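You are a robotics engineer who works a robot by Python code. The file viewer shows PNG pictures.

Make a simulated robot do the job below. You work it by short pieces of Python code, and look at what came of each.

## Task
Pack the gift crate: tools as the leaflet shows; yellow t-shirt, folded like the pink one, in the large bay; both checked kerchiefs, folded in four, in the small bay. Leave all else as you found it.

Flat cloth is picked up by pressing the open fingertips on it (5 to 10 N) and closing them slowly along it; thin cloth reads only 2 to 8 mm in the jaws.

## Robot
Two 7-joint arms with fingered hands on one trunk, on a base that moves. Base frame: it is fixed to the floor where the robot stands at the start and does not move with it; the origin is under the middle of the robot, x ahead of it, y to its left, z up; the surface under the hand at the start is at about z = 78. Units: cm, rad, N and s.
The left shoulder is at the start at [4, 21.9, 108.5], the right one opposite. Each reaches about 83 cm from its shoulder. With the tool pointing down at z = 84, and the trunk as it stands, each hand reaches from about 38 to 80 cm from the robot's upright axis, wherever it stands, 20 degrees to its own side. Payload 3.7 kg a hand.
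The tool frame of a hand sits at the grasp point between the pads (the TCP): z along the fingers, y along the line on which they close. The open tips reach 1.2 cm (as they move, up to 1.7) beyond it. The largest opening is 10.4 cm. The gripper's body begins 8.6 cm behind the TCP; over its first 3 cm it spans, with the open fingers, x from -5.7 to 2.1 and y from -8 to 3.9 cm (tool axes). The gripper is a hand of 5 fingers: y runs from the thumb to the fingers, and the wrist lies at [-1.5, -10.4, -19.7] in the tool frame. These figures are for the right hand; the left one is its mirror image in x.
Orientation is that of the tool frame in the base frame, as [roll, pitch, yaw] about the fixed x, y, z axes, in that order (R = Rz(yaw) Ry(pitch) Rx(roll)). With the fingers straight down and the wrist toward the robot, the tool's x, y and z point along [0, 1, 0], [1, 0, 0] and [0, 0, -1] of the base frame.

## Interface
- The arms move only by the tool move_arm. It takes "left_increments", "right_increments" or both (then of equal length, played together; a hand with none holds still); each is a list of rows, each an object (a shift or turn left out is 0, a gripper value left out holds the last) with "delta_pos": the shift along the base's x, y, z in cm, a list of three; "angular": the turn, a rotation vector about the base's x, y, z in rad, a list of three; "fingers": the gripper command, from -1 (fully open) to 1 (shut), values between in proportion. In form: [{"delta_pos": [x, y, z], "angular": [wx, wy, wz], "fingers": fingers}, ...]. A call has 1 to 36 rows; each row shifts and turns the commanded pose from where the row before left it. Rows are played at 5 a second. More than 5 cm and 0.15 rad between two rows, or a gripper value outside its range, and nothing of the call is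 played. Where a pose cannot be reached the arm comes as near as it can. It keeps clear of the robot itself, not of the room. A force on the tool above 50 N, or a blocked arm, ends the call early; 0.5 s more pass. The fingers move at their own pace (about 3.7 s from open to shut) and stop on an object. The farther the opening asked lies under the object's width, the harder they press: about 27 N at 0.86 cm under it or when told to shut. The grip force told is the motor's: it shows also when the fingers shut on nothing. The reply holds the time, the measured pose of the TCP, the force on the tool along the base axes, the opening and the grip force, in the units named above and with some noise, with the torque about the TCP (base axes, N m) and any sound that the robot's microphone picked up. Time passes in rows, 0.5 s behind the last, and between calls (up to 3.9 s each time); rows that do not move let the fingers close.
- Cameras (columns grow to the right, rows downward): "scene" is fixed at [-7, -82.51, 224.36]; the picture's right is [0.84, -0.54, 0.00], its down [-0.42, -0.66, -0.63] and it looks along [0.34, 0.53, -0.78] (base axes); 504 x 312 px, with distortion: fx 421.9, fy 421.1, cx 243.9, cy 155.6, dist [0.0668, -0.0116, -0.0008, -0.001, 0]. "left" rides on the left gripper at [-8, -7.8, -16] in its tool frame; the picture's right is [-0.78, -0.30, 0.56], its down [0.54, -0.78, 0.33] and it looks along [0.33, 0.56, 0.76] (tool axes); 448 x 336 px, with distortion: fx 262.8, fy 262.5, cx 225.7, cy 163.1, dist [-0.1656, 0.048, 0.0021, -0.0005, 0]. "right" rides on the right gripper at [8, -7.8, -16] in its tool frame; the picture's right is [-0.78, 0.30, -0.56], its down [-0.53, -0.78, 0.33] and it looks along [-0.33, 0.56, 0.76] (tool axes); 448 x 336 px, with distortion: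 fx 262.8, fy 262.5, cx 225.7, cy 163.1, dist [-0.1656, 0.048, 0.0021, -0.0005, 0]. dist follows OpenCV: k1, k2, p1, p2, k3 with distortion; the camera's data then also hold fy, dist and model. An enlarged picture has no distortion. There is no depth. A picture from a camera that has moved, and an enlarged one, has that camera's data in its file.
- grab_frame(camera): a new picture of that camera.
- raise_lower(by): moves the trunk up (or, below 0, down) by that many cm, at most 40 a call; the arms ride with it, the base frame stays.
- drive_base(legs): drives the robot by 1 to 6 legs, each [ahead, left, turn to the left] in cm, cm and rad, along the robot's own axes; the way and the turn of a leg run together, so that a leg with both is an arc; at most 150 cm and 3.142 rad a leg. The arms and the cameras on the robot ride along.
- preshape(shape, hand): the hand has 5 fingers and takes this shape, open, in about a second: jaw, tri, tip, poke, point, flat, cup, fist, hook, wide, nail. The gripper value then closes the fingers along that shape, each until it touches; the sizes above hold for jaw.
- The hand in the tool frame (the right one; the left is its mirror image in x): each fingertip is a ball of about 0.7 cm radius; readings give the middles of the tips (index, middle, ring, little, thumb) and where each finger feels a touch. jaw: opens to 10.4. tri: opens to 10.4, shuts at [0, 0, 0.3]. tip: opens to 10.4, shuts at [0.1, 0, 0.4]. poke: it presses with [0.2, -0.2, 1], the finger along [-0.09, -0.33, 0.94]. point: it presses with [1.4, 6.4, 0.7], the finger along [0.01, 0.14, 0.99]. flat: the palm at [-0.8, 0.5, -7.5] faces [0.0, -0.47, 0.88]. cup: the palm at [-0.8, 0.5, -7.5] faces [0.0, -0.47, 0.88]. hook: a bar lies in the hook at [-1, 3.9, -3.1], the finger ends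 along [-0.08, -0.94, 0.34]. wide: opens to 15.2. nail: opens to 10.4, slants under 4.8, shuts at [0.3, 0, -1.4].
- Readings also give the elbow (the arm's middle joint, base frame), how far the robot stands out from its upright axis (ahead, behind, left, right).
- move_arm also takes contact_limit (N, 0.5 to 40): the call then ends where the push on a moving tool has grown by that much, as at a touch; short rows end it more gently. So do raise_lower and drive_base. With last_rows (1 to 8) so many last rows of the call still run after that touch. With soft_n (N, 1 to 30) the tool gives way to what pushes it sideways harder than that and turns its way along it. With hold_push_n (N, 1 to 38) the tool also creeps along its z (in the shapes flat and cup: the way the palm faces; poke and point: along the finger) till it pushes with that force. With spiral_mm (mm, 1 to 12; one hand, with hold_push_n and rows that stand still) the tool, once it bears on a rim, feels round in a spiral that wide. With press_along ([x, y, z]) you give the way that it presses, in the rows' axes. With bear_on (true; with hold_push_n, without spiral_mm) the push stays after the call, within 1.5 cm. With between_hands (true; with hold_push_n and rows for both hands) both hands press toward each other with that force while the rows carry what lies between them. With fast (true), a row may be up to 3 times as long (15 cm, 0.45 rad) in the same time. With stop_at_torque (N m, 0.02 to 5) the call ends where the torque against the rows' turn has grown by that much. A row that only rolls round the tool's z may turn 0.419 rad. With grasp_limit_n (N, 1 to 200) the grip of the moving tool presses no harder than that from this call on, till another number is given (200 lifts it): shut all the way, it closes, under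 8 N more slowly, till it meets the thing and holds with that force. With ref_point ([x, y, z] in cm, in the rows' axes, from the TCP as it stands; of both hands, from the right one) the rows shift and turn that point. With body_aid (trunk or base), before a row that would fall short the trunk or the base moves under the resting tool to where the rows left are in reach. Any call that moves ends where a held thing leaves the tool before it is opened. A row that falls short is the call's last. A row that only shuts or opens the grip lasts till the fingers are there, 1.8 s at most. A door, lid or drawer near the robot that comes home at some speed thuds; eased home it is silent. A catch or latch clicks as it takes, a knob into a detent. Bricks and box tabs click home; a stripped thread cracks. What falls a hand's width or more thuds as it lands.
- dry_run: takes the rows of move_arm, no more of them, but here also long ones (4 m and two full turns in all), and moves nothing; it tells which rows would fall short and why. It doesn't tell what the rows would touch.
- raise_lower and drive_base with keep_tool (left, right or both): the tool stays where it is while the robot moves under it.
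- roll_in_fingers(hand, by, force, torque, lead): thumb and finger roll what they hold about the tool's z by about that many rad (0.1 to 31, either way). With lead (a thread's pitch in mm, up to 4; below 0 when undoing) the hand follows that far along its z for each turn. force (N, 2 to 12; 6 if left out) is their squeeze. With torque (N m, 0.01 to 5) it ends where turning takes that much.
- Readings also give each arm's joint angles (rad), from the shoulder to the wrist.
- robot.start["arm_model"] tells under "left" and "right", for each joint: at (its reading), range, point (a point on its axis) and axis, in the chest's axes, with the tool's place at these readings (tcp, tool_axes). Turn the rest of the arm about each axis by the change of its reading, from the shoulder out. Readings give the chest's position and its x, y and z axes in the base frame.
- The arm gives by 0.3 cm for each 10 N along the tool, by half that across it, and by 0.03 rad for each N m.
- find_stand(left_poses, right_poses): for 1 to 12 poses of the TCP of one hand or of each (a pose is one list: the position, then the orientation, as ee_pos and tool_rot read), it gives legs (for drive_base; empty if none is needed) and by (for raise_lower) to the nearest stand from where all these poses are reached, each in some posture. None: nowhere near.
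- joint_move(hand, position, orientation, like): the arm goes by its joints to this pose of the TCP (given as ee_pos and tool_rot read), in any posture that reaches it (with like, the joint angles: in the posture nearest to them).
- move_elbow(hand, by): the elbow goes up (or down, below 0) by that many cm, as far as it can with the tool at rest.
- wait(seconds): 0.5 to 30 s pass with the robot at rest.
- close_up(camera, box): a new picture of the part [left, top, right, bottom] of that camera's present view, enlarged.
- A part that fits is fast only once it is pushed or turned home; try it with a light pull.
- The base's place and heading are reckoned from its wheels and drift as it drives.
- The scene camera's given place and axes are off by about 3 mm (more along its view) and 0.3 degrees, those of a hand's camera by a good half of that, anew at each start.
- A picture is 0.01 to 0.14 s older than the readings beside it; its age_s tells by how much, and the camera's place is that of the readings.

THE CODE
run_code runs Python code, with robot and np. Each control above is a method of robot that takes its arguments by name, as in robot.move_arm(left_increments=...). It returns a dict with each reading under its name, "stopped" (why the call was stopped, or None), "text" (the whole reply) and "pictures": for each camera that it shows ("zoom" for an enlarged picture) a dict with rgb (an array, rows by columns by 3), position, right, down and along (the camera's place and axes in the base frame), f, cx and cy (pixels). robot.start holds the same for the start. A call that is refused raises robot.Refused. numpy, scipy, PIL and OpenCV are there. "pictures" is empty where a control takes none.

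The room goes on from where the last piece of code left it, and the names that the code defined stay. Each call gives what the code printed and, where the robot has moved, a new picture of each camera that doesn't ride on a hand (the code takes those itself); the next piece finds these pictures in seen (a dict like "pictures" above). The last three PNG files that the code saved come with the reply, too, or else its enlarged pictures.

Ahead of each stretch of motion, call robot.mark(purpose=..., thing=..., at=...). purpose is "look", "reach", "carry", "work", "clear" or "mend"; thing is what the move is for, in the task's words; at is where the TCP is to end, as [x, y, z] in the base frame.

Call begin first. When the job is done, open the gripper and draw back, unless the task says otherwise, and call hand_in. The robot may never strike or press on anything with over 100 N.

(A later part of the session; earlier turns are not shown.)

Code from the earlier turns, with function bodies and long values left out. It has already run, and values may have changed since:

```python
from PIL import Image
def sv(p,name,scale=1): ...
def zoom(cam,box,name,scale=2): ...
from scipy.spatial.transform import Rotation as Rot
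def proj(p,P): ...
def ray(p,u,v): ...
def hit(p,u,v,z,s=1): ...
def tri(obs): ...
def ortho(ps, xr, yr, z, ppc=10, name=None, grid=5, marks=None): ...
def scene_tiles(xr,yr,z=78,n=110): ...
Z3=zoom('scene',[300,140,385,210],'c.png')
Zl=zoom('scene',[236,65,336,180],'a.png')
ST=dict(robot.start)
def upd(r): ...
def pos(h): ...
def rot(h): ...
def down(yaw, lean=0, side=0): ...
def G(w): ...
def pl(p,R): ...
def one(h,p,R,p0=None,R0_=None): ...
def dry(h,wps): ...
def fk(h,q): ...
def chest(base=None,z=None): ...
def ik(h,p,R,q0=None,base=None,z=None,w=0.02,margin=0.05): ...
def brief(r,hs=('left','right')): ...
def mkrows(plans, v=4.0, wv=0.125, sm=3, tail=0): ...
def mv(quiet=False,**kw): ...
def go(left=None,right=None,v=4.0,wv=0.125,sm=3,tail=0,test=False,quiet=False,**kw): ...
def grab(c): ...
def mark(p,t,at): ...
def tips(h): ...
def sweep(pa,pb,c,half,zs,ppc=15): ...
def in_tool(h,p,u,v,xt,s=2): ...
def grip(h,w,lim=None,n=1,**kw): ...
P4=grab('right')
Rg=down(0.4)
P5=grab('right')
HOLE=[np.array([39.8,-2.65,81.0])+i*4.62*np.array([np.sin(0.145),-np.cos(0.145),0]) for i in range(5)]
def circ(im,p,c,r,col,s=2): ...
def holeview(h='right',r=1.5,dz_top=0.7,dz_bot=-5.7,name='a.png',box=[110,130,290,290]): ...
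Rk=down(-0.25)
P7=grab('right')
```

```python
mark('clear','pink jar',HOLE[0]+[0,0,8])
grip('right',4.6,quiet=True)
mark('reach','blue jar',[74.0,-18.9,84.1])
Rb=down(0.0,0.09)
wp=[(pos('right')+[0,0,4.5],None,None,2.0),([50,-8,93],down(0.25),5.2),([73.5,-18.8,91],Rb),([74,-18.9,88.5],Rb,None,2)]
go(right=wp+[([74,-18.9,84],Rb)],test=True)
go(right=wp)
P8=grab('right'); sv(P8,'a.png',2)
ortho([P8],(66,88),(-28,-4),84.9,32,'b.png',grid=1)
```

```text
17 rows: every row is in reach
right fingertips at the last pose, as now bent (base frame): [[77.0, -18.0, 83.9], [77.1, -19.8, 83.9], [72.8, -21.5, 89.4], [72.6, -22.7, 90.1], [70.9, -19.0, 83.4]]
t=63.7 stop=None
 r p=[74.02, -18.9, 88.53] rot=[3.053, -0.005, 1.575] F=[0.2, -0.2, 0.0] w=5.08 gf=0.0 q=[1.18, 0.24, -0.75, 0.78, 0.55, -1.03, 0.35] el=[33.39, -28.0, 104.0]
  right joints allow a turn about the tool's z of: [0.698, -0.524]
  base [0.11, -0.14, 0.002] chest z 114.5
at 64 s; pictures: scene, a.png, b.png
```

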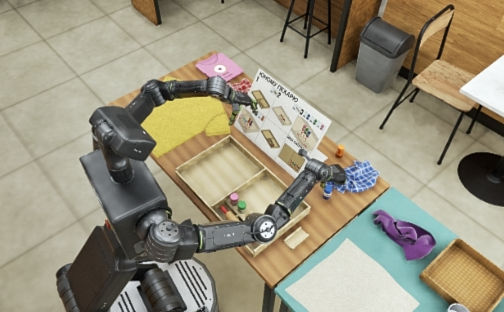

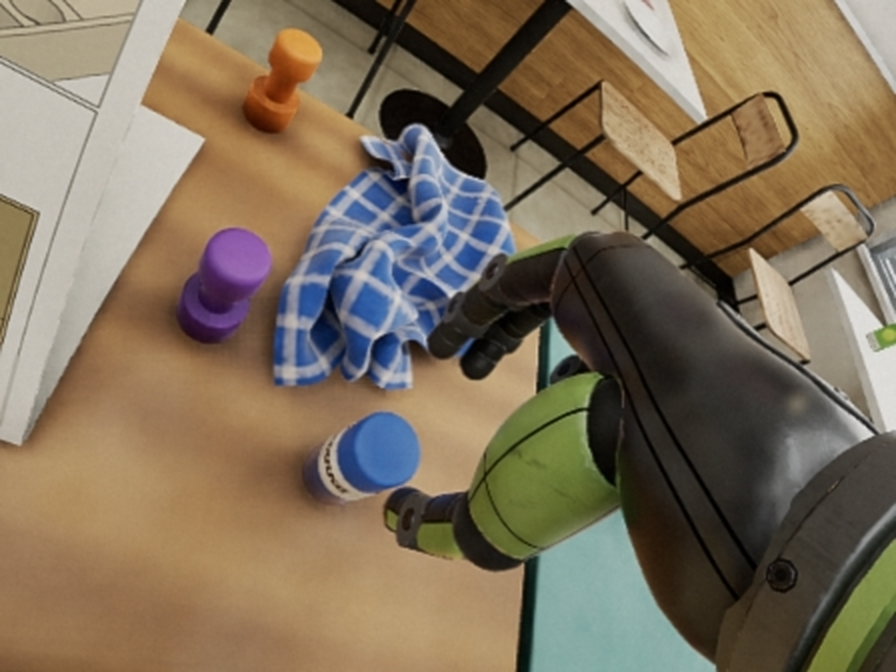

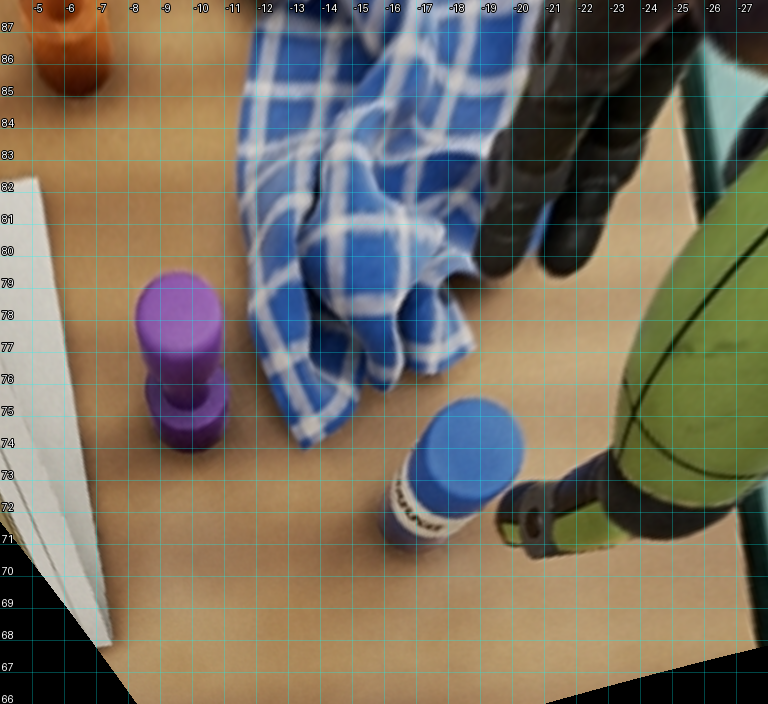

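```python
X1=zoom('right',[70,5,200,185],'b.png'); X2=zoom('right',[125,50,275,205],'c.png')
go(right=[([73.95,-18.8,87],Rb,None,2.0),([73.95,-18.8,84.1],Rb,None,1.5)],sm=2,quiet=True)
grip('right',0,10,2); print(ST['right_fingertips'])
Rh=down(0.3,0.09)
if ST['right_grip_width']>2.0:
    mark('carry','blue jar',HOLE[2]+[0,0,3.6])
    go(right=[([73.6,-18.8,91.5],None,None,3.0),([52,-14,93.5],down(0.2,0.09)),(HOLE[2]+[0,0,12],Rh),(HOLE[2]+[0,0,7.5],Rh,None,1.5)])
Y=holeview()
```

```text
t=67.4 stop=None
 r p=[73.88, -18.76, 84.04] rot=[3.051, 0.0, 1.567] F=[0.1, -0.2, -0.1] w=2.48 gf=7.2 q=[1.12, 0.21, -0.76, 0.72, 0.52, -0.94, 0.36] el=[32.9, -27.2, 102.4]
  right_touch: [[0.6, 1.41, 0.43], [-0.7, 1.36, 0.45], -, -, [0.12, -1.63, 0.25]] | right joints allow a turn about the tool's z of: [0.698, -0.524]
  base [0.11, -0.14, 0.002] chest z 114.5
[[0.84, 1.88, 0.4], [-0.86, 1.8, 0.37], [-2.57, -0.69, -6.14], [-3.63, -0.78, -6.73], [0.01, -2.17, 0.3]]
t=71.1 stop=None
 r p=[40.95, -11.9, 88.55] rot=[3.051, 0.0, 1.871] F=[-0.1, 0.0, -0.5] w=2.48 gf=10.4 q=[0.61, 0.71, -0.8, 2.36, 0.5, -1.56, 0.81] el=[19.5, -41.6, 94.9]
  right_touch: [[0.69, 1.43, 0.34], [-0.71, 1.43, 0.36], -, -, [0.18, -1.74, 0.3]] | right joints allow a turn about the tool's z of: [0.524, -4.189]
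  base [0.11, -0.14, 0.002] chest z 114.5
at 71 s; pictures: scene, b.png, c.png, a.png
```

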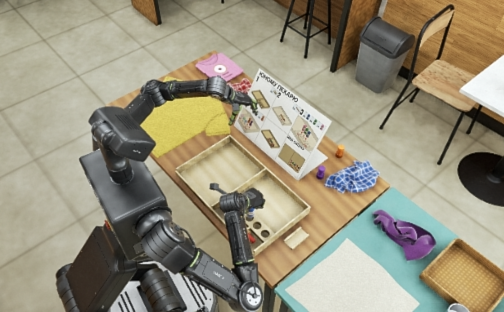

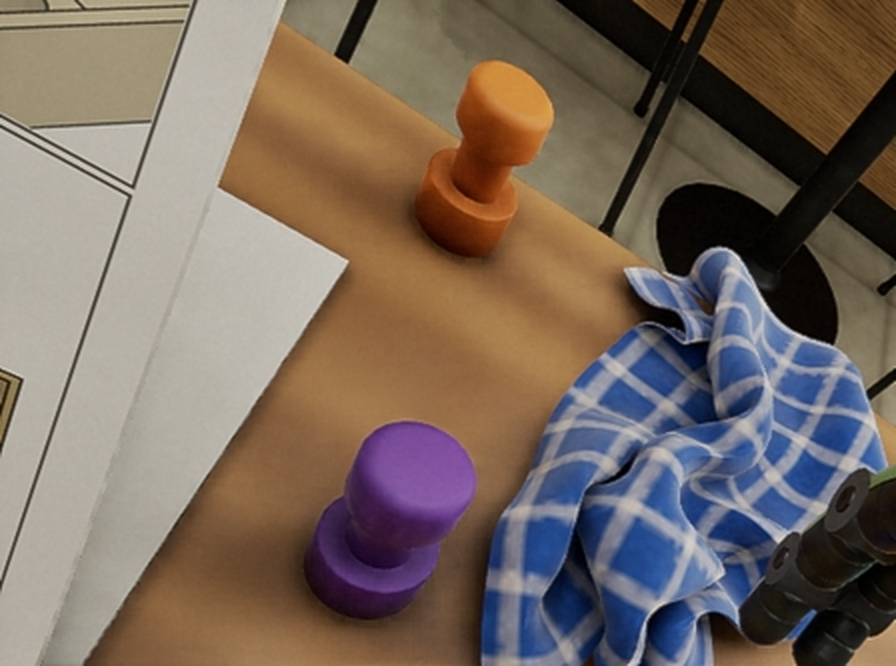

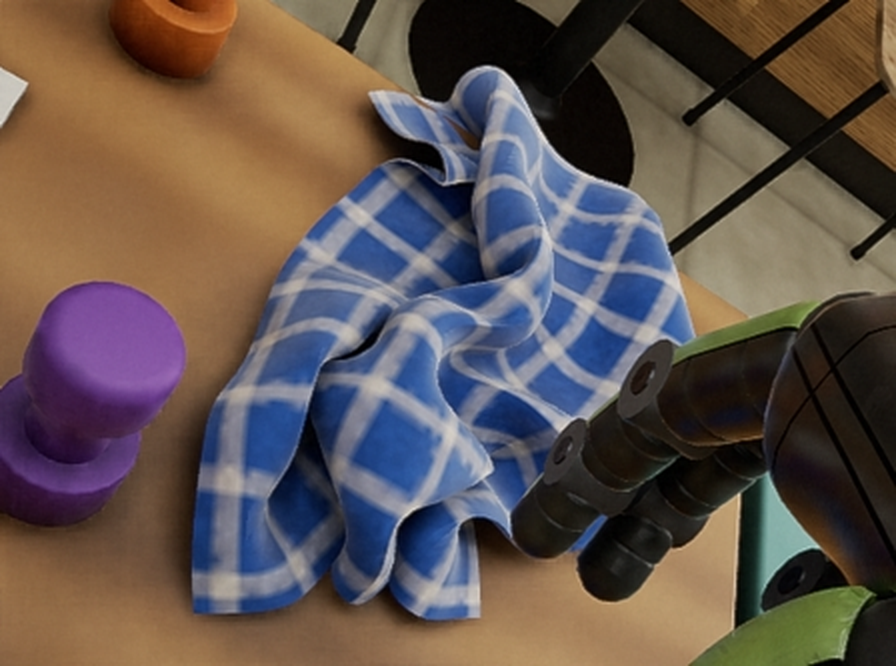

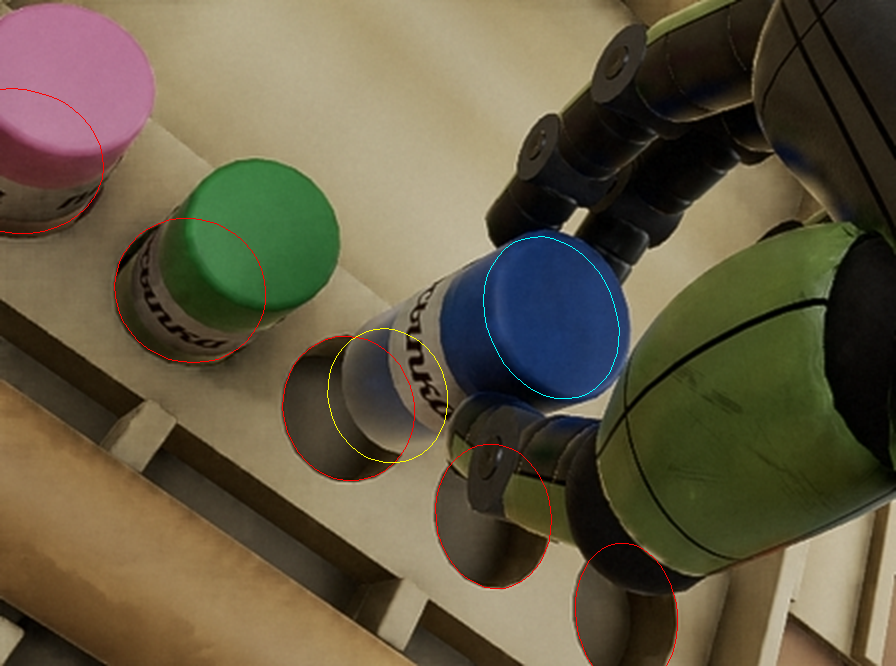

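```python
go(right=[(HOLE[2]+[-0.14,0.0,6.8],Rh,None,0.6),(HOLE[2]+[-0.14,0.0,3.0],Rh,None,0.5)],sm=1,contact_limit=3)
Y=holeview()
print('purple',tri([(X1,417,463,2),(P7,356,268,2)]),hit(X1,417,463,84.9,2))
print('orange',tri([(X1,510,92,2),(Z3,494,65,2)]),hit(X1,510,92,84.9,2))
Q=[0.9,0.5,-0.9,1.6,0.6,-1.4,0.5]
for yaw,side in((1.3,-0.5),(1.3,-0.8),(1.0,-0.6),(0.8,-0.6),(0.5,-0.4),(1.57,-0.9)):
    R=down(yaw,0,side); q,e,pts=ik('right',[78.1,-9.6,84],R,Q); print(yaw,side,e,q,'cam',[78.1,-9.6,84]+R.apply([8,-7.8,-16]))
    for y2 in (0.3,0.6,0.9,1.2,1.5):
        print('     place',y2,[ (ik('right',HOLE[k]+[0,0,dz],down(y2,0,side),q)[1]) for k in(3,4) for dz in (3.5,11)])
```

```text
t=73.8 stop=stopped in row 9 (right hand): the force on the tool changed by as much as was asked; the commanded pose now lies on the row's line, as far along as the tool got
 r p=[40.83, -11.73, 84.27] rot=[3.051, 0.0, 1.869] F=[0.1, -0.1, 0.4] w=2.59 gf=9.9 q=[0.52, 0.72, -0.85, 2.31, 0.38, -1.44, 0.81] el=[17.39, -41.81, 93.6]
  right_touch: [[0.61, 1.4, 0.3], [-0.59, 1.42, 0.47], -, -, [-0.04, -1.69, 0.22]] | right joints allow a turn about the tool's z of: [1.047, -4.189] | stopped in row 9 (right hand): the force on the tool changed by as much as was asked; the commanded pose now lies on the row's line, as far along as the tool got
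  base [0.11, -0.14, 0.002] chest z 114.5
purple (array([78.06, -9.49, 85.04]), array([0.06, 0.06])) [78.22 -9.48 84.9 ]
orange (array([91.37, -5.46, 85.52]), array([0.55, 0.55])) [92.88 -4.72 84.9 ]
1.3 -0.5 2.9 [ 1.3  -0.04 -0.57  0.14  1.15 -0.73 -1.65] cam [ 61.86 -13.19  94.21]
     place 0.3 [np.float64(0.03), np.float64(0.02), np.float64(0.01), np.float64(23.36)]
     place 0.6 [np.float64(0.02), np.float64(0.01), np.float64(24.02), np.float64(24.58)]
     place 0.9 [np.float64(24.19), np.float64(0.02), np.float64(23.59), np.float64(24.25)]
     place 1.2 [np.float64(22.66), np.float64(23.53), np.float64(21.59), np.float64(0.01)]
     place 1.5 [np.float64(0.01), np.float64(0.01), np.float64(0.01), np.float64(0.01)]
1.3 -0.8 0.08 [ 1.2  -0.02 -0.6   0.28  1.14 -0.56 -1.76] cam [ 59.58 -12.55  89.41]
     place 0.3 [np.float64(0.03), np.float64(0.02), np.float64(0.01), np.float64(0.03)]
     place 0.6 [np.float64(0.02), np.float64(0.02), np.float64(0.02), np.float64(0.02)]
     place 0.9 [np.float64(0.02), np.float64(1.04), np.float64(0.07), np.float64(1.1)]
     place 1.2 [np.float64(0.01), np.float64(1.01), np.float64(0.01), np.float64(0.16)]
     place 1.5 [np.float64(0.01), np.float64(0.01), np.float64(0.01), np.float64(0.01)]
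1.0 -0.6 0.95 [ 1.29 -0.1  -0.73  0.14  0.91 -0.54 -1.15] cam [60.73 -7.71 92.69]
     place 0.3 [np.float64(0.04), np.float64(0.02), np.float64(0.02), np.float64(23.29)]
     place 0.6 [np.float64(0.02), np.float64(0.01), np.float64(24.51), np.float64(25.21)]
     place 0.9 [np.float64(25.26), np.float64(25.79), np.float64(24.86), np.float64(25.46)]
     place 1.2 [np.float64(0.01), np.float64(0.01), np.float64(0.01), np.float64(23.85)]
     place 1.5 [np.float64(0.01), np.float64(0.01), np.float64(0.01), np.float64(0.01)]
0.8 -0.6 1.02 [ 1.3  -0.13 -0.91  0.14  0.72 -0.52 -0.67] cam [61.45 -4.3  92.69]
     place 0.3 [np.float64(0.03), np.float64(0.05), np.float64(22.18), np.float64(23.29)]
     place 0.6 [np.float64(0.01), np.float64(24.75), np.float64(24.51), np.float64(25.21)]
     place 0.9 [np.float64(25.26), np.float64(25.79), np.float64(24.86), np.float64(25.46)]
     place 1.2 [np.float64(23.96), np.float64(0.01), np.float64(22.82), np.float64(23.85)]
     place 1.5 [np.float64(0.01), np.float64(0.01), np.float64(0.0), np.float64(0.01)]
0.5 -0.4 2.53 [ 1.32 -0.14 -0.94  0.13  0.62 -0.62 -0.24] cam [64.74 -1.41 95.62]
     place 0.3 [np.float64(22.12), np.float64(22.91), np.float64(22.6), np.float64(23.28)]
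     place 0.6 [np.float64(23.37), np.float64(23.93), np.float64(23.26), np.float64(23.81)]
     place 0.9 [np.float64(23.03), np.float64(23.67), np.float64(22.3), np.float64(23.03)]
     place 1.2 [np.float64(21.36), np.float64(22.25), np.float64(20.33), np.float64(21.29)]
     place 1.5 [np.float64(0.01), np.float64(0.01), np.float64(0.01), np.float64(0.01)]
1.57 -0.9 0.76 [ 1.22 -0.01 -0.31  0.15  1.31 -0.7  -2.41] cam [ 60.59 -17.39  87.68]
     place 0.3 [np.float64(0.03), np.float64(0.02), np.float64(0.06), np.float64(0.03)]
     place 0.6 [np.float64(0.01), np.float64(0.02), np.float64(0.09), np.float64(0.01)]
     place 0.9 [np.float64(0.01), np.float64(1.29), np.float64(0.01), np.float64(1.59)]
     place 1.2 [np.float64(0.01), np.float64(1.72), np.float64(0.01), np.float64(0.89)]
     place 1.5 [np.float64(0.01), np.float64(0.02), np.float64(0.01), np.float64(0.01)]
at 74 s; pictures: scene, a.png
```

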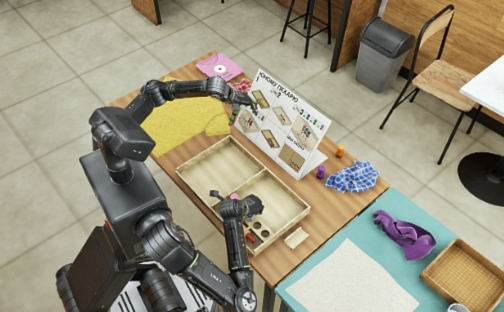

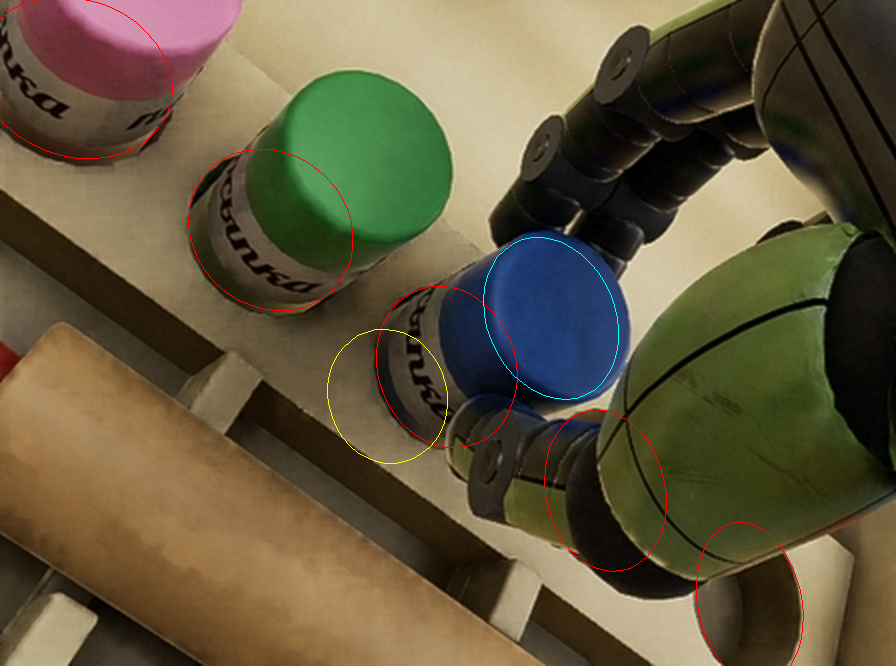

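```python
LB=np.array([68.0,-6.3,78.2]); LT=np.array([82.8,-4.8,105.0]); LL=np.array([76.85,37.15,105.0])
def leafd(P):
    e1=LT-LB; e2=LL-LT; P=np.atleast_2d(P)
    a=np.clip((P-LB)@e1/(e1@e1),0,1); b=np.clip((P-LB)@e2/(e2@e2),0,1)
    return np.linalg.norm(P-(LB+a[:,None]*e1+b[:,None]*e2),axis=1)
OR=np.array([92.8,-4.8,84.1]); res=[]
for b in ([12,0,0.4],[14,0,0.4],[14,2,0.5],[15,0,0.6]):
  c,Rc_=chest(b,110); sh=c+Rc_@[3.81,-21.84,0]
  for yaw in np.arange(0.5,1.7,0.1):
    for side in (0,-0.1,-0.2,-0.3,-0.4,-0.5,-0.6):
      for lean in (0,0.1,0.2):
        R=down(yaw,lean,side); wr=OR+R.apply([-1.5,-10.4,-19.7]); cam=OR+R.apply([8,-7.8,-16])
        dcam=min(leafd(cam+[0,0,dz])[0] for dz in(0,4,8)); dw=min(leafd(wr+(sh-wr)*t)[0] for t in(0,.1,.2,.3))
        if np.linalg.norm(wr-sh)<60 and dcam>5.5 and dw>8: res.append((round(np.hypot(side,1.5*lean),2),b,round(yaw,1),side,lean,round(dcam,1),round(dw,1),round(np.linalg.norm(wr-sh),1)))
for b in ([12,0,0.4],[14,0,0.4],[14,2,0.5],[15,0,0.6]):
    for x in sorted([x for x in res if x[1]==b])[:4]: print([x[1]]+[float(v) for v in x[2:]])
```

```text
[[12, 0, 0.4], 1.4, -0.5, 0.1, 5.5, 10.6, 59.5]
[[12, 0, 0.4], 1.4, -0.5, 0.2, 6.4, 12.2, 59.4]
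[[12, 0, 0.4], 1.5, -0.6, 0.0, 6.0, 9.6, 59.0]
[[12, 0, 0.4], 1.6, -0.6, 0.0, 7.7, 10.7, 59.9]
[[14, 0, 0.4], 1.3, -0.3, 0.2, 6.0, 12.4, 59.5]
[[14, 0, 0.4], 1.4, -0.4, 0.1, 6.0, 11.3, 59.2]
[[14, 0, 0.4], 1.4, -0.4, 0.2, 7.0, 12.7, 59.0]
[[14, 0, 0.4], 1.5, -0.5, 0.0, 6.2, 10.0, 58.6]
[[14, 2, 0.5], 1.3, -0.2, 0.1, 5.6, 11.0, 59.8]
[[14, 2, 0.5], 1.4, -0.3, 0.1, 6.4, 11.2, 59.1]
[[14, 2, 0.5], 1.3, -0.2, 0.2, 6.8, 12.5, 59.6]
[[14, 2, 0.5], 1.5, -0.4, 0.0, 6.4, 10.0, 58.4]
[[15, 0, 0.6], 1.2, 0.0, 0.1, 5.7, 12.0, 59.7]
[[15, 0, 0.6], 1.3, -0.1, 0.1, 6.2, 11.7, 59.0]
[[15, 0, 0.6], 1.4, -0.2, 0.0, 5.6, 9.9, 58.5]
[[15, 0, 0.6], 1.5, -0.2, 0.0, 6.8, 10.3, 59.5]
at 74 s; pictures: none, as the robot has not moved
```

```python
print(tri([(P7,209,468,2),(P8,21,445,2)]))
def plane(p,a,b,s=2):
    n=np.cross(ray(p,(a[0]+.5)/s-.5,(a[1]+.5)/s-.5),ray(p,(b[0]+.5)/s-.5,(b[1]+.5)/s-.5)); n/=np.linalg.norm(n); return n,n@np.asarray(p['position'])
pls=[plane(P7,(209,468),(391,3)),plane(P8,(21,445),(186,2)),plane(Zl,(566,624),(752,307))]
for z in (78.3,85,94,105):
    Am=np.array([n[:2] for n,d in pls]); b=np.array([d-n[2]*z for n,d in pls]); print(z,np.linalg.lstsq(Am,b,rcond=None)[0],np.linalg.solve(Am[:2],b[:2]))
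```

```text
(array([68.74, -6.41, 79.04]), array([0.03, 0.03]))
78.3 [67.9  -6.49] [68.36 -6.48]
85 [71.87 -5.9 ] [72.13 -5.9 ]
94 [77.21 -5.11] [77.19 -5.11]
105 [83.73 -4.15] [83.37 -4.16]
at 74 s; pictures: none, as the robot has not moved
```

```python
mark('clear','blue jar',HOLE[2]+[0,0,10])
grip('right',4.6,quiet=True)
go(right=[(pos('right')+[0,0,4],None,None,2.0),([48,-13,92],down(0.1,0.04,0.05),4.8)],left=[(pos('left')+[-2,0,0],None),(pos('left')+[-7,0,0],None)],quiet=True)
mark('reach','purple stamp',[78.1,-9.5,84.3])
brief(upd(robot.drive_base(legs=[[6.5,0,0]])))
Ru=down(0.0,0,0.13)
wp=[([70,-11.5,91.5],Ru),([78.0,-9.9,90],Ru),([78.1,-9.7,88.3],Ru,None,2)]
go(right=wp+[([78.1,-9.5,84.3],Ru)],test=True)
```

```text
t=79.5 stop=None
 l p=[55.6, 18.07, 102.05] rot=[3.14, -0.002, 1.569] F=[-0.3, -0.1, -0.1] w=10.36 gf=0.0 q=[1.31, 0.8, -0.98, 2.05, 0.98, -1.71, 1.02] el=[33.22, 43.38, 109.49]
 r p=[54.41, -12.87, 91.97] rot=[3.103, -0.051, 1.674] F=[0.1, -0.2, 0.2] w=4.83 gf=0.0 q=[0.78, 0.58, -0.72, 2.12, 0.57, -1.68, 0.84] el=[30.59, -38.3, 96.2]
  base [6.28, 0.04, -0.001] chest z 114.5
10 rows: every row is in reach
right fingertips at the last pose, as now bent (base frame): [[81.2, -8.6, 84.0], [81.2, -10.4, 83.9], [77.4, -12.7, 89.4], [77.3, -13.9, 90.0], [74.9, -9.5, 84.0]]
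at 79 s; pictures: scene
```

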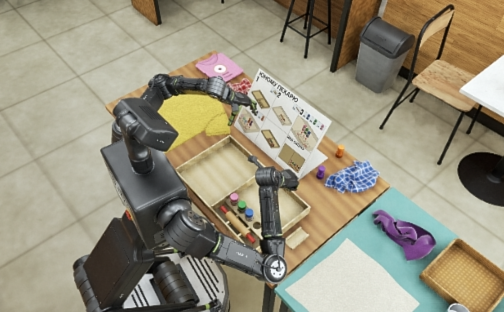

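```python
go(right=wp)
P9=grab('right'); sv(P9,'a.png',2)
ortho([P9],(70,98),(-22,0),85.0,26,'b.png',grid=1)
```

```text
t=82.2 stop=None
 r p=[78.13, -9.83, 88.23] rot=[-3.14, -0.129, 1.567] F=[-0.2, 0.1, 0.0] w=4.83 gf=0.1 q=[1.18, 0.11, -0.73, 0.78, 0.56, -1.13, 0.47] el=[40.2, -24.2, 103.7]
  right joints allow a turn about the tool's z of: [0.698, -0.698]
  base [6.26, 0.04, -0.001] chest z 114.5
at 82 s; pictures: scene, a.png, b.png
```

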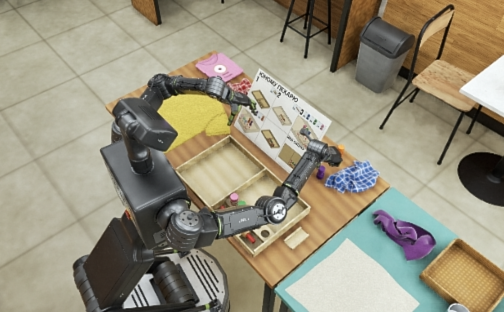

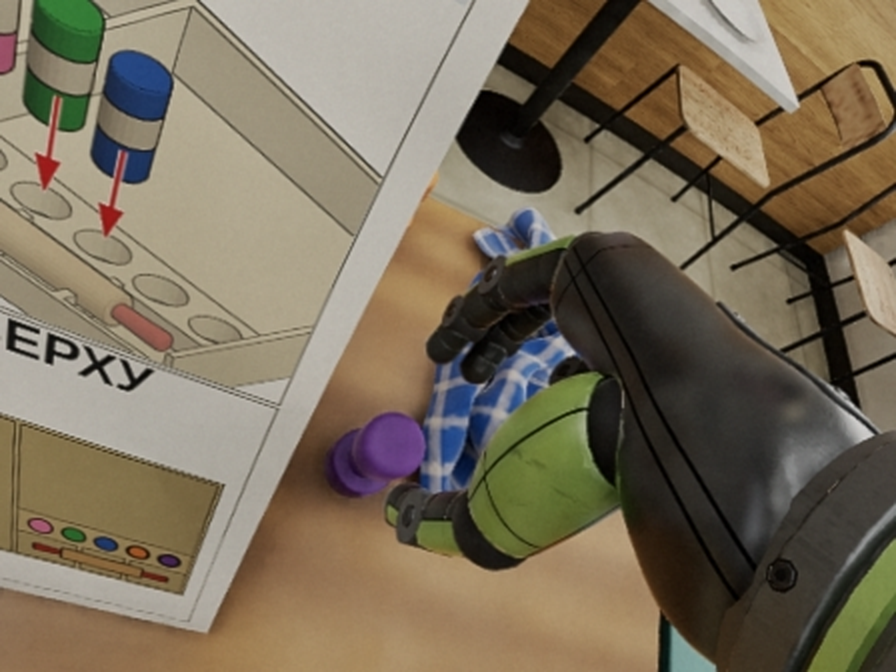

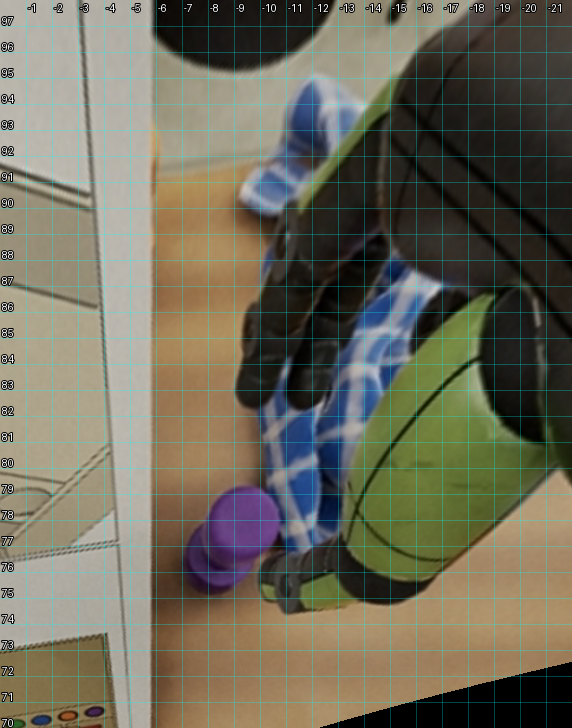

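```python
go(right=[([77.9,-9.4,86.8],Ru,None,1.5),([77.9,-9.42,84.4],Ru,None,1.5)],sm=2,quiet=True)
grip('right',0,10,2); print(ST['right_fingertips'])
Rh=down(0.3,0,0.13)
if ST['right_grip_width']>1.6:
    mark('carry','purple stamp',HOLE[4]+[0,0,3.6])
    go(right=[([77.4,-10.2,91.5],None,None,3.0),([66,-14,92.5],None),(HOLE[4]+[3,0,11],Rh),(HOLE[4]+[0,0,10],Rh),(HOLE[4]+[0,0,7.7],Rh,None,1.5)])
Y=holeview(r=1.4)
```

```text
t=85.6 stop=None
 r p=[77.82, -9.3, 84.43] rot=[-3.14, -0.129, 1.576] F=[-0.1, 0.0, 0.1] w=2.06 gf=9.8 q=[1.12, 0.09, -0.74, 0.74, 0.54, -1.04, 0.46] el=[39.6, -23.5, 102.21]
  right_touch: [[0.7, 1.2, 0.36], [-0.71, 1.35, 0.48], -, -, [-0.01, -1.36, 0.28]] | right joints allow a turn about the tool's z of: [0.698, -0.524]
  base [6.26, 0.04, -0.001] chest z 114.5
[[0.9, 1.57, 0.35], [-0.82, 1.81, 0.38], [-2.52, -0.69, -6.21], [-3.63, -0.66, -6.78], [-0.07, -1.77, 0.34]]
t=89.9 stop=None
 r p=[42.32, -20.91, 88.71] rot=[3.134, -0.133, 1.87] F=[-0.3, 0.0, -0.3] w=2.1 gf=9.8 q=[0.21, 1.1, -0.33, 2.45, 0.89, -1.28, 0.7] el=[15.4, -49.81, 100.22]
  right_touch: [[0.68, 1.2, 0.36], [-0.71, 1.29, 0.37], -, -, [0.0, -1.25, 0.25]] | right joints allow a turn about the tool's z of: [1.92, -3.84]
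  base [6.26, 0.04, -0.001] chest z 114.5
at 90 s; pictures: scene, a.png
```

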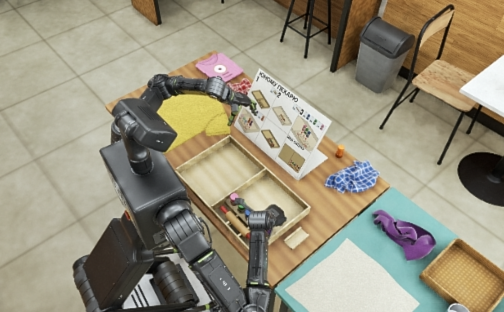

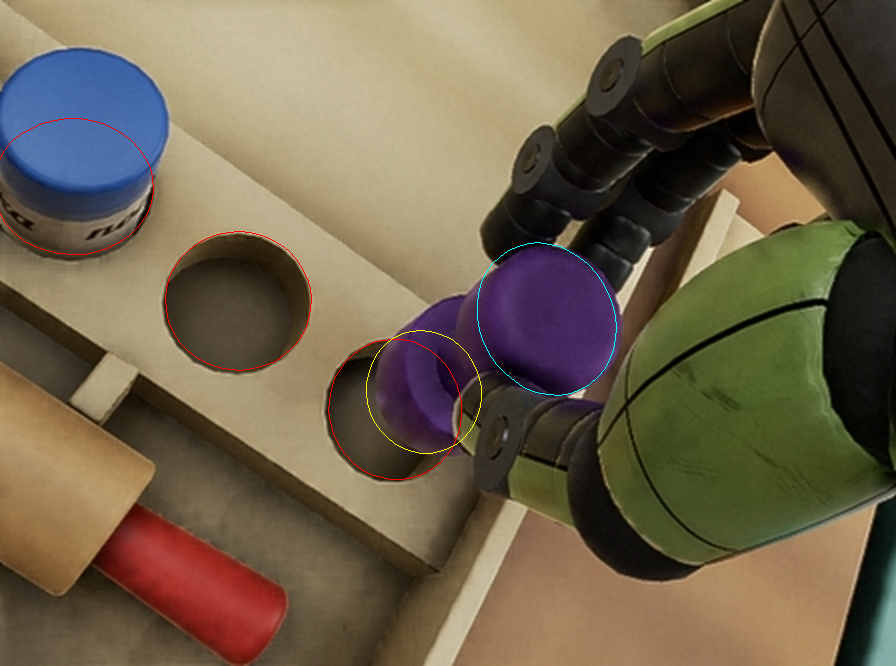

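```python
go(right=[(HOLE[4]+[-0.14,0.03,7.0],Rh,None,0.6),(HOLE[4]+[-0.14,0.03,3.2],Rh,None,0.5)],sm=1,contact_limit=3)
Y=holeview(r=1.5)
```

```text
t=92.4 stop=stopped in row 9 (right hand): the force on the tool changed by as much as was asked; the commanded pose now lies on the row's line, as far along as the tool got
 r p=[42.23, -20.89, 84.7] rot=[-3.14, -0.127, 1.869] F=[-1.2, 0.4, 1.4] w=1.89 gf=10.0 q=[0.12, 1.07, -0.38, 2.4, 0.78, -1.19, 0.67] el=[14.1, -49.3, 98.88]
  right_touch: [[0.6, 1.17, 0.43], [-0.7, 1.26, 0.41], -, -, [-0.09, -1.43, 0.27]] | right joints allow a turn about the tool's z of: [0.873, -3.84] | stopped in row 9 (right hand): the force on the tool changed by as much as was asked; the commanded pose now lies on the row's line, as far along as the tool got
  base [6.26, 0.04, -0.001] chest z 114.5
at 92 s; pictures: scene, a.png
```

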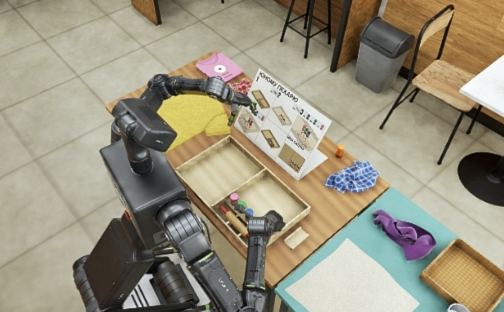

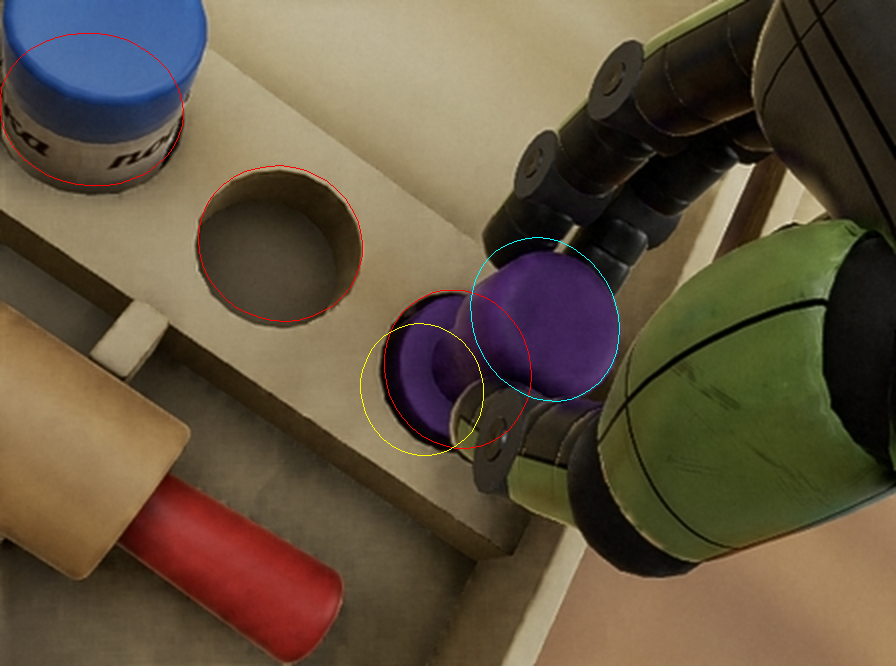

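```python
mark('clear','purple stamp',HOLE[4]+[0,0,10])
grip('right',4.3,quiet=True)
go(right=[(pos('right')+[0,0,4],None,None,2.0),([49,-27,92],down(0.55,0.05,-0.1),4.8)],quiet=True)
mark('reach','orange stamp',[92.8,-4.8,84.4])
brief(upd(robot.drive_base(legs=[[6.5,-1.2,0.42]])))
Ro=down(1.45,0.1,-0.55)
HP=np.array([[2.4,5.5,-3],[2.4,4,-9],[2.4,2,-13],[2.4,-3,-16],[8,-7.8,-16],[10,-6,-17],[10,-10,-15],[-5.8,3,-9],[-1.5,-10.4,-19.7],[1,3,0.4],[0,-3,.3]])
wp=[([72,-15,92],down(1.2,0.1,-0.35)),([88,-14,90.5],Ro),([92.3,-6.5,89],Ro),([92.8,-5.2,88],Ro,None,2)]
def chk(h,wp):
    rows=mkrows({h:wp})[h+'_increments']; p=pos(h);R=rot(h); out=[]
    for r_ in rows:
        p=p+r_['delta_pos'];R=Rot.from_rotvec(r_['angular'])*R; out.append(leafd(p+R.apply(HP*[1 if h=='right' else -1,1,1])).min())
    return np.round(out,1)
print(chk('right',wp+[([92.8,-4.8,84.4],Ro)]))
go(right=wp+[([92.8,-4.8,84.4],Ro)],test=True)
```

```text
t=97.5 stop=None
 l p=[50.3, 36.7, 102.15] rot=[3.136, -0.002, 1.99] F=[-0.3, 0.0, 0.3] w=10.36 gf=0.0 q=[1.3, 0.8, -0.98, 2.04, 0.98, -1.71, 1.01] el=[19.7, 50.91, 109.51]
 r p=[62.68, -7.1, 92.12] rot=[3.093, 0.096, 2.533] F=[0.5, -0.2, 0.0] w=4.62 gf=0.1 q=[0.41, 1.17, -0.34, 2.23, 1.09, -1.21, 0.2] el=[43.59, -41.59, 103.29]
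  base [12.84, 0.25, 0.416] chest z 114.5
[9.4 8.1 6.5 5.8 4.4 3.2 4.2 4.4 4.3 3.2 3.2 3.9 3.9 4.2]
14 rows: every row is in reach
right fingertips at the last pose, as now bent (base frame): [[92.7, -1.6, 83.8], [94.2, -1.8, 84.8], [92.0, -6.0, 90.2], [92.5, -6.2, 91.4], [92.6, -7.9, 83.8]]
at 97 s; pictures: scene
```

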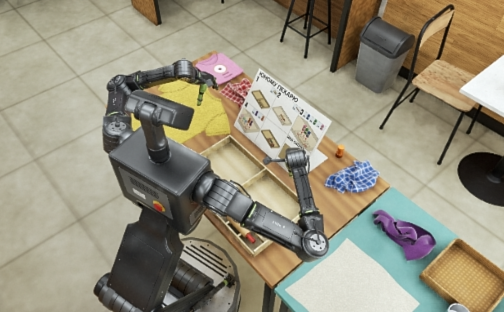

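```python
wp=[([71,-16,92],down(1.2,0.1,-0.35)),([88,-15,90.5],Ro),([92.3,-7,89],Ro),([92.8,-5.2,88],Ro,None,2)]
go(right=wp)
P10=grab('right'); sv(P10,'a.png',2)
ortho([P10],(82,102),(-16,4),85.0,32,'b.png',grid=1)
L1=grab('left'); sv(L1,'c.png',2)
```

```text
t=100.5 stop=None
 r p=[92.92, -5.16, 87.89] rot=[3.026, 0.547, 2.963] F=[1.0, -0.7, -1.2] w=4.62 gf=0.0 q=[1.02, 0.6, -0.52, 0.8, 1.3, -0.96, -1.44] el=[54.11, -24.1, 102.2]
  right joints allow a turn about the tool's z of: [2.967, -0.349]
  base [12.84, 0.24, 0.416] chest z 114.5
at 100 s; pictures: scene, a.png, b.png, c.png
```

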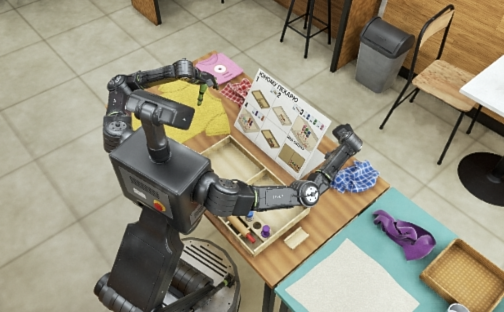

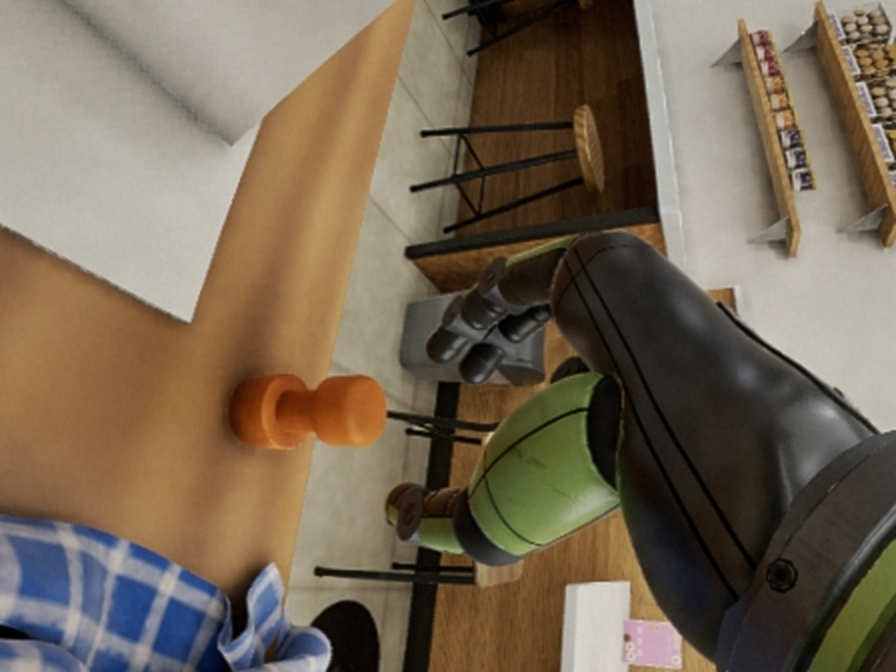

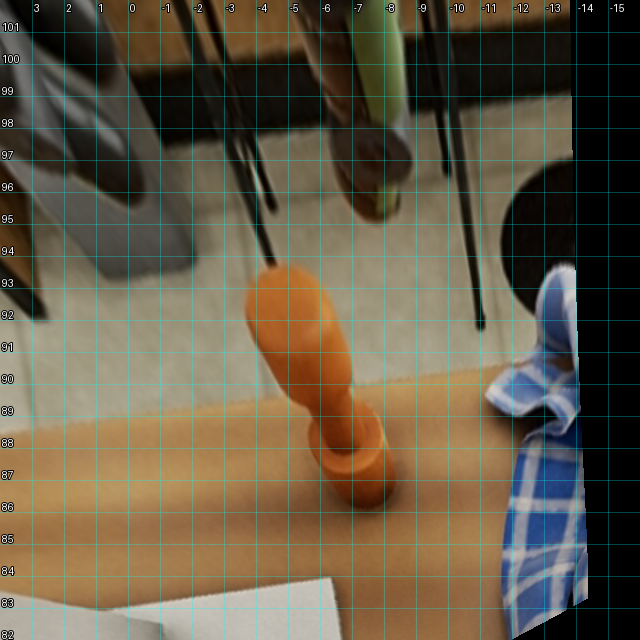

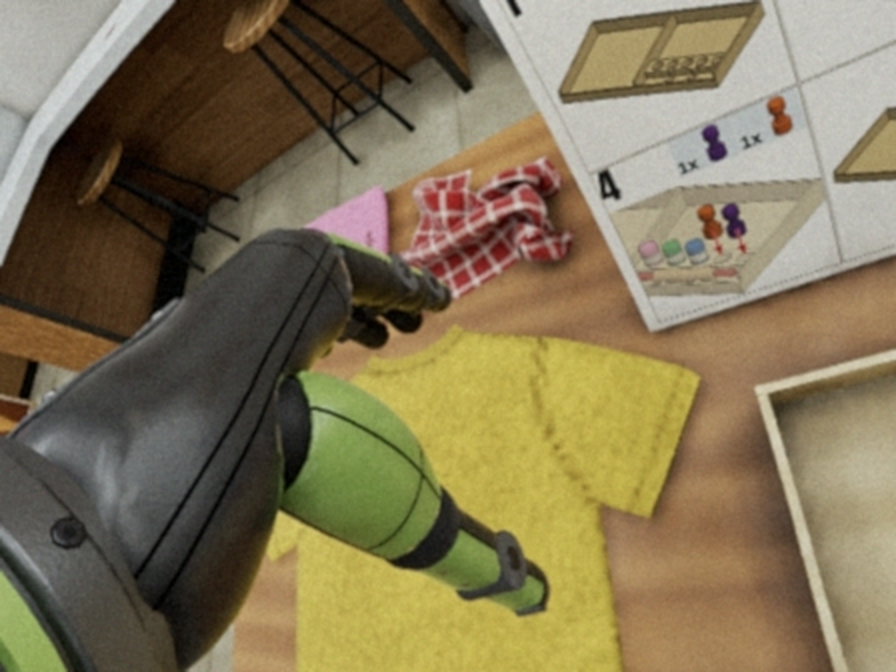

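```python
Y=zoom('right',[100,160,220,250],'a.png'); im=Image.open('a.png')
c=np.array([92.35,-4.85,0])
circ(im,Y,c+[0,0,85.0],1.3,(0,255,255)); circ(im,Y,c+[0,0,78.4],1.5,(255,255,0)); circ(im,Y,c+[0,0,80.4],1.5,(255,255,0)); im.save('a.png')
X3=zoom('left',[180,60,310,165],'b.png')
```

```text
at 100 s; pictures: a.png, b.png
```

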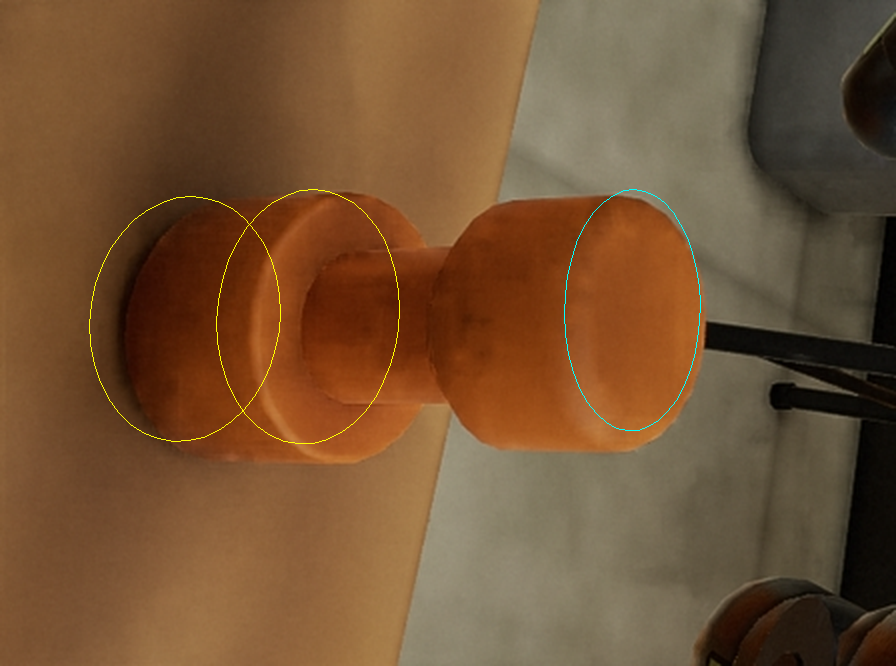

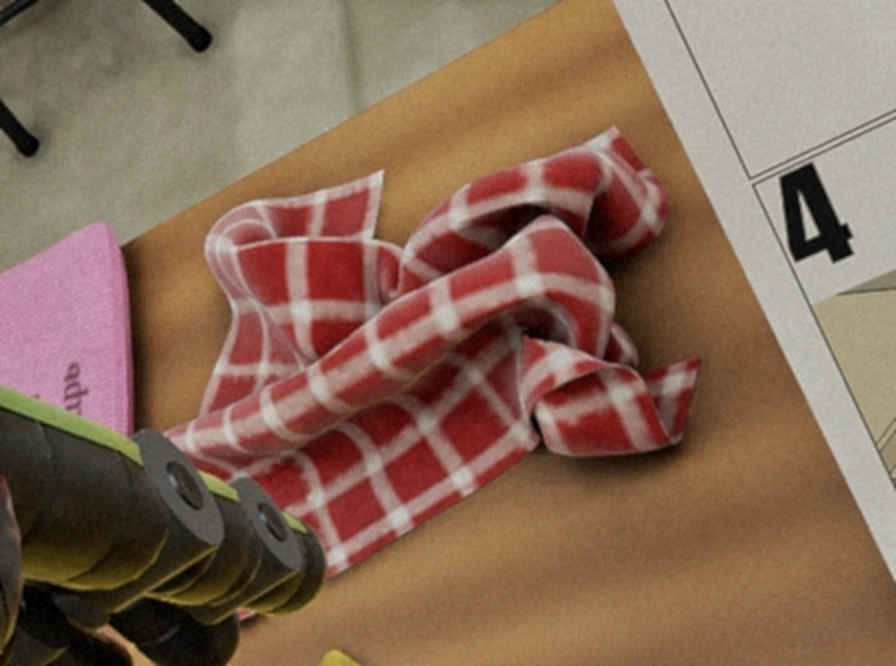

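```python
go(right=[([92.5,-4.9,86.6],Ro,None,1.5),([92.45,-4.9,84.35],Ro,None,1.2)],sm=2,quiet=True)
grip('right',0,10,2); print(ST['right_fingertips'])
Y=zoom('right',[110,130,290,290],'a.png')
```

```text
t=104.2 stop=None
 r p=[92.44, -4.91, 84.36] rot=[3.026, 0.547, 2.963] F=[1.3, -0.5, -0.2] w=1.75 gf=8.5 q=[0.97, 0.58, -0.5, 0.78, 1.31, -0.9, -1.49] el=[53.52, -23.69, 100.7]
  right_touch: [[0.86, 1.23, 0.43], [-0.57, 1.09, 0.18], -, -, [0.07, -1.33, 0.31]] | right joints allow a turn about the tool's z of: [2.967, -0.349]
  base [12.84, 0.24, 0.416] chest z 114.5
[[0.95, 1.87, 0.33], [-0.87, 1.48, 0.33], [-2.5, -0.69, -6.2], [-3.58, -0.73, -6.7], [-0.08, -1.94, 0.41]]
at 104 s; pictures: scene, a.png
```

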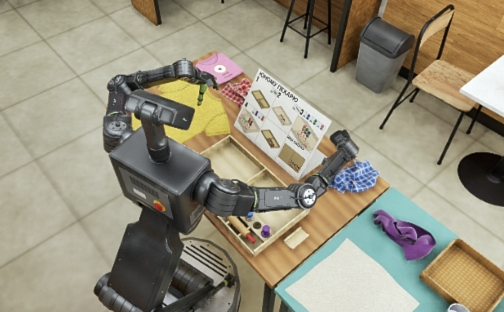

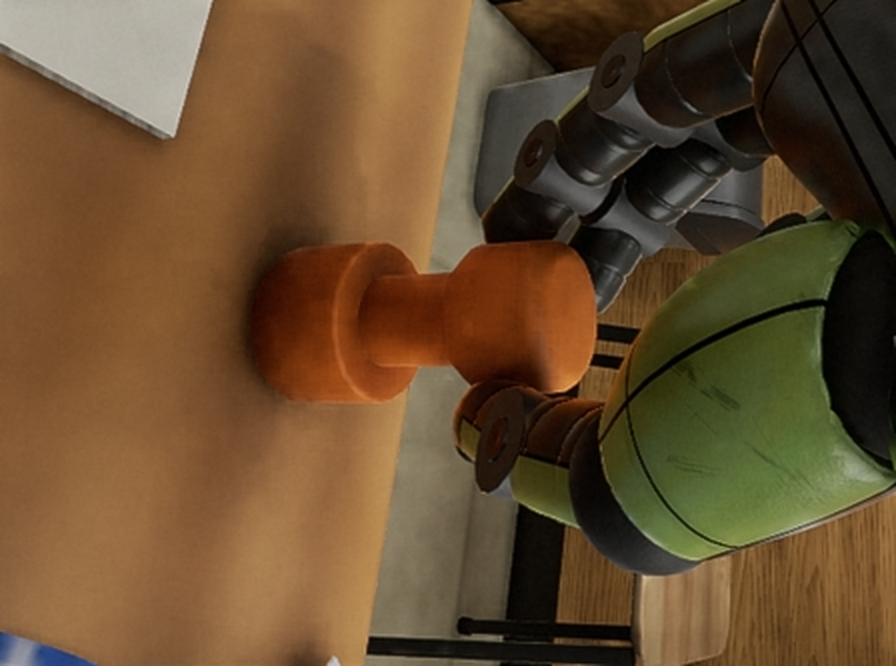

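```python
def drive_to(x,y,th,**kw):
    b=ST['robot x, y, heading']; d=Rot.from_euler('z',-b[2]).apply([x-b[0],y-b[1],0]); dth=th-b[2]
    # a leg's way and turn run together (arc): undo the bend
    if abs(dth)>1e-3: d=Rot.from_euler('z',-dth/2).apply(d)*(dth/2)/np.sin(dth/2)
    r=upd(robot.drive_base(legs=[[float(d[0]),float(d[1]),float(dth)]],**kw)); brief(r); return r
mark('carry','orange stamp',HOLE[3]+[0,0,3.6])
Rh=down(0.45,0.1,-0.55)
wp=[([92.4,-5.5,89.5],Ro,None,2.5),([88,-15,91],Ro),([72,-16,92.5],down(1.2,0.1,-0.55)),([62,-4,93],down(0.45+0.416,0.1,-0.55))]
print(chk('right',wp)); go(right=wp,test=True)
r=go(right=wp)
if ST['right_grip_width']>1.3 and not r['stopped']: drive_to(-2,0,0)
Y=zoom('right',[60,80,330,290],'a.png')
```

```text
[ 3.9  3.6  3.6  2.6  4.7  4.9  5.7  4.1  4.7  6.   6.4  6.9  8.5  9.6 10.2]
15 rows: every row is in reach
right fingertips at the last pose, as now bent (base frame): [[62.7, -2.2, 92.4], [63.6, -3.4, 93.2], [60.2, -4.3, 99.5], [60.6, -4.8, 100.6], [60.9, -5.5, 92.6]]
t=107.9 stop=None
 r p=[61.95, -3.95, 93.06] rot=[3.021, 0.548, 2.37] F=[1.5, -0.5, -0.9] w=1.68 gf=9.7 q=[0.5, 0.79, -0.57, 2.45, 0.29, -1.7, 0.26] el=[45.8, -32.89, 95.08]
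  right_touch: [[0.94, 1.36, 0.32], [-0.59, 1.05, 0.19], -, -, [0.09, -1.43, 0.25]] | right joints allow a turn about the tool's z of: [1.92, -4.189]
  base [12.84, 0.24, 0.416] chest z 114.4
t=110.0 stop=None
 l p=[47.18, 18.01, 102.12] rot=[3.138, -0.002, 1.571] F=[0.0, 0.1, -0.1] w=10.36 gf=0.2 q=[1.31, 0.79, -0.98, 2.04, 0.98, -1.71, 1.01] el=[24.91, 43.4, 109.4]
 r p=[41.14, -23.89, 93.05] rot=[3.021, 0.548, 1.951] F=[1.0, -1.2, -1.0] w=1.65 gf=9.6 q=[0.5, 0.79, -0.57, 2.45, 0.29, -1.7, 0.26] el=[14.69, -43.7, 95.09]
  right_touch: [[0.96, 1.23, 0.34], [-0.64, 0.95, 0.14], -, -, [0.09, -1.4, 0.42]]
  base [-1.94, -0.12, -0.0] chest z 114.4
at 110 s; pictures: scene, a.png
```

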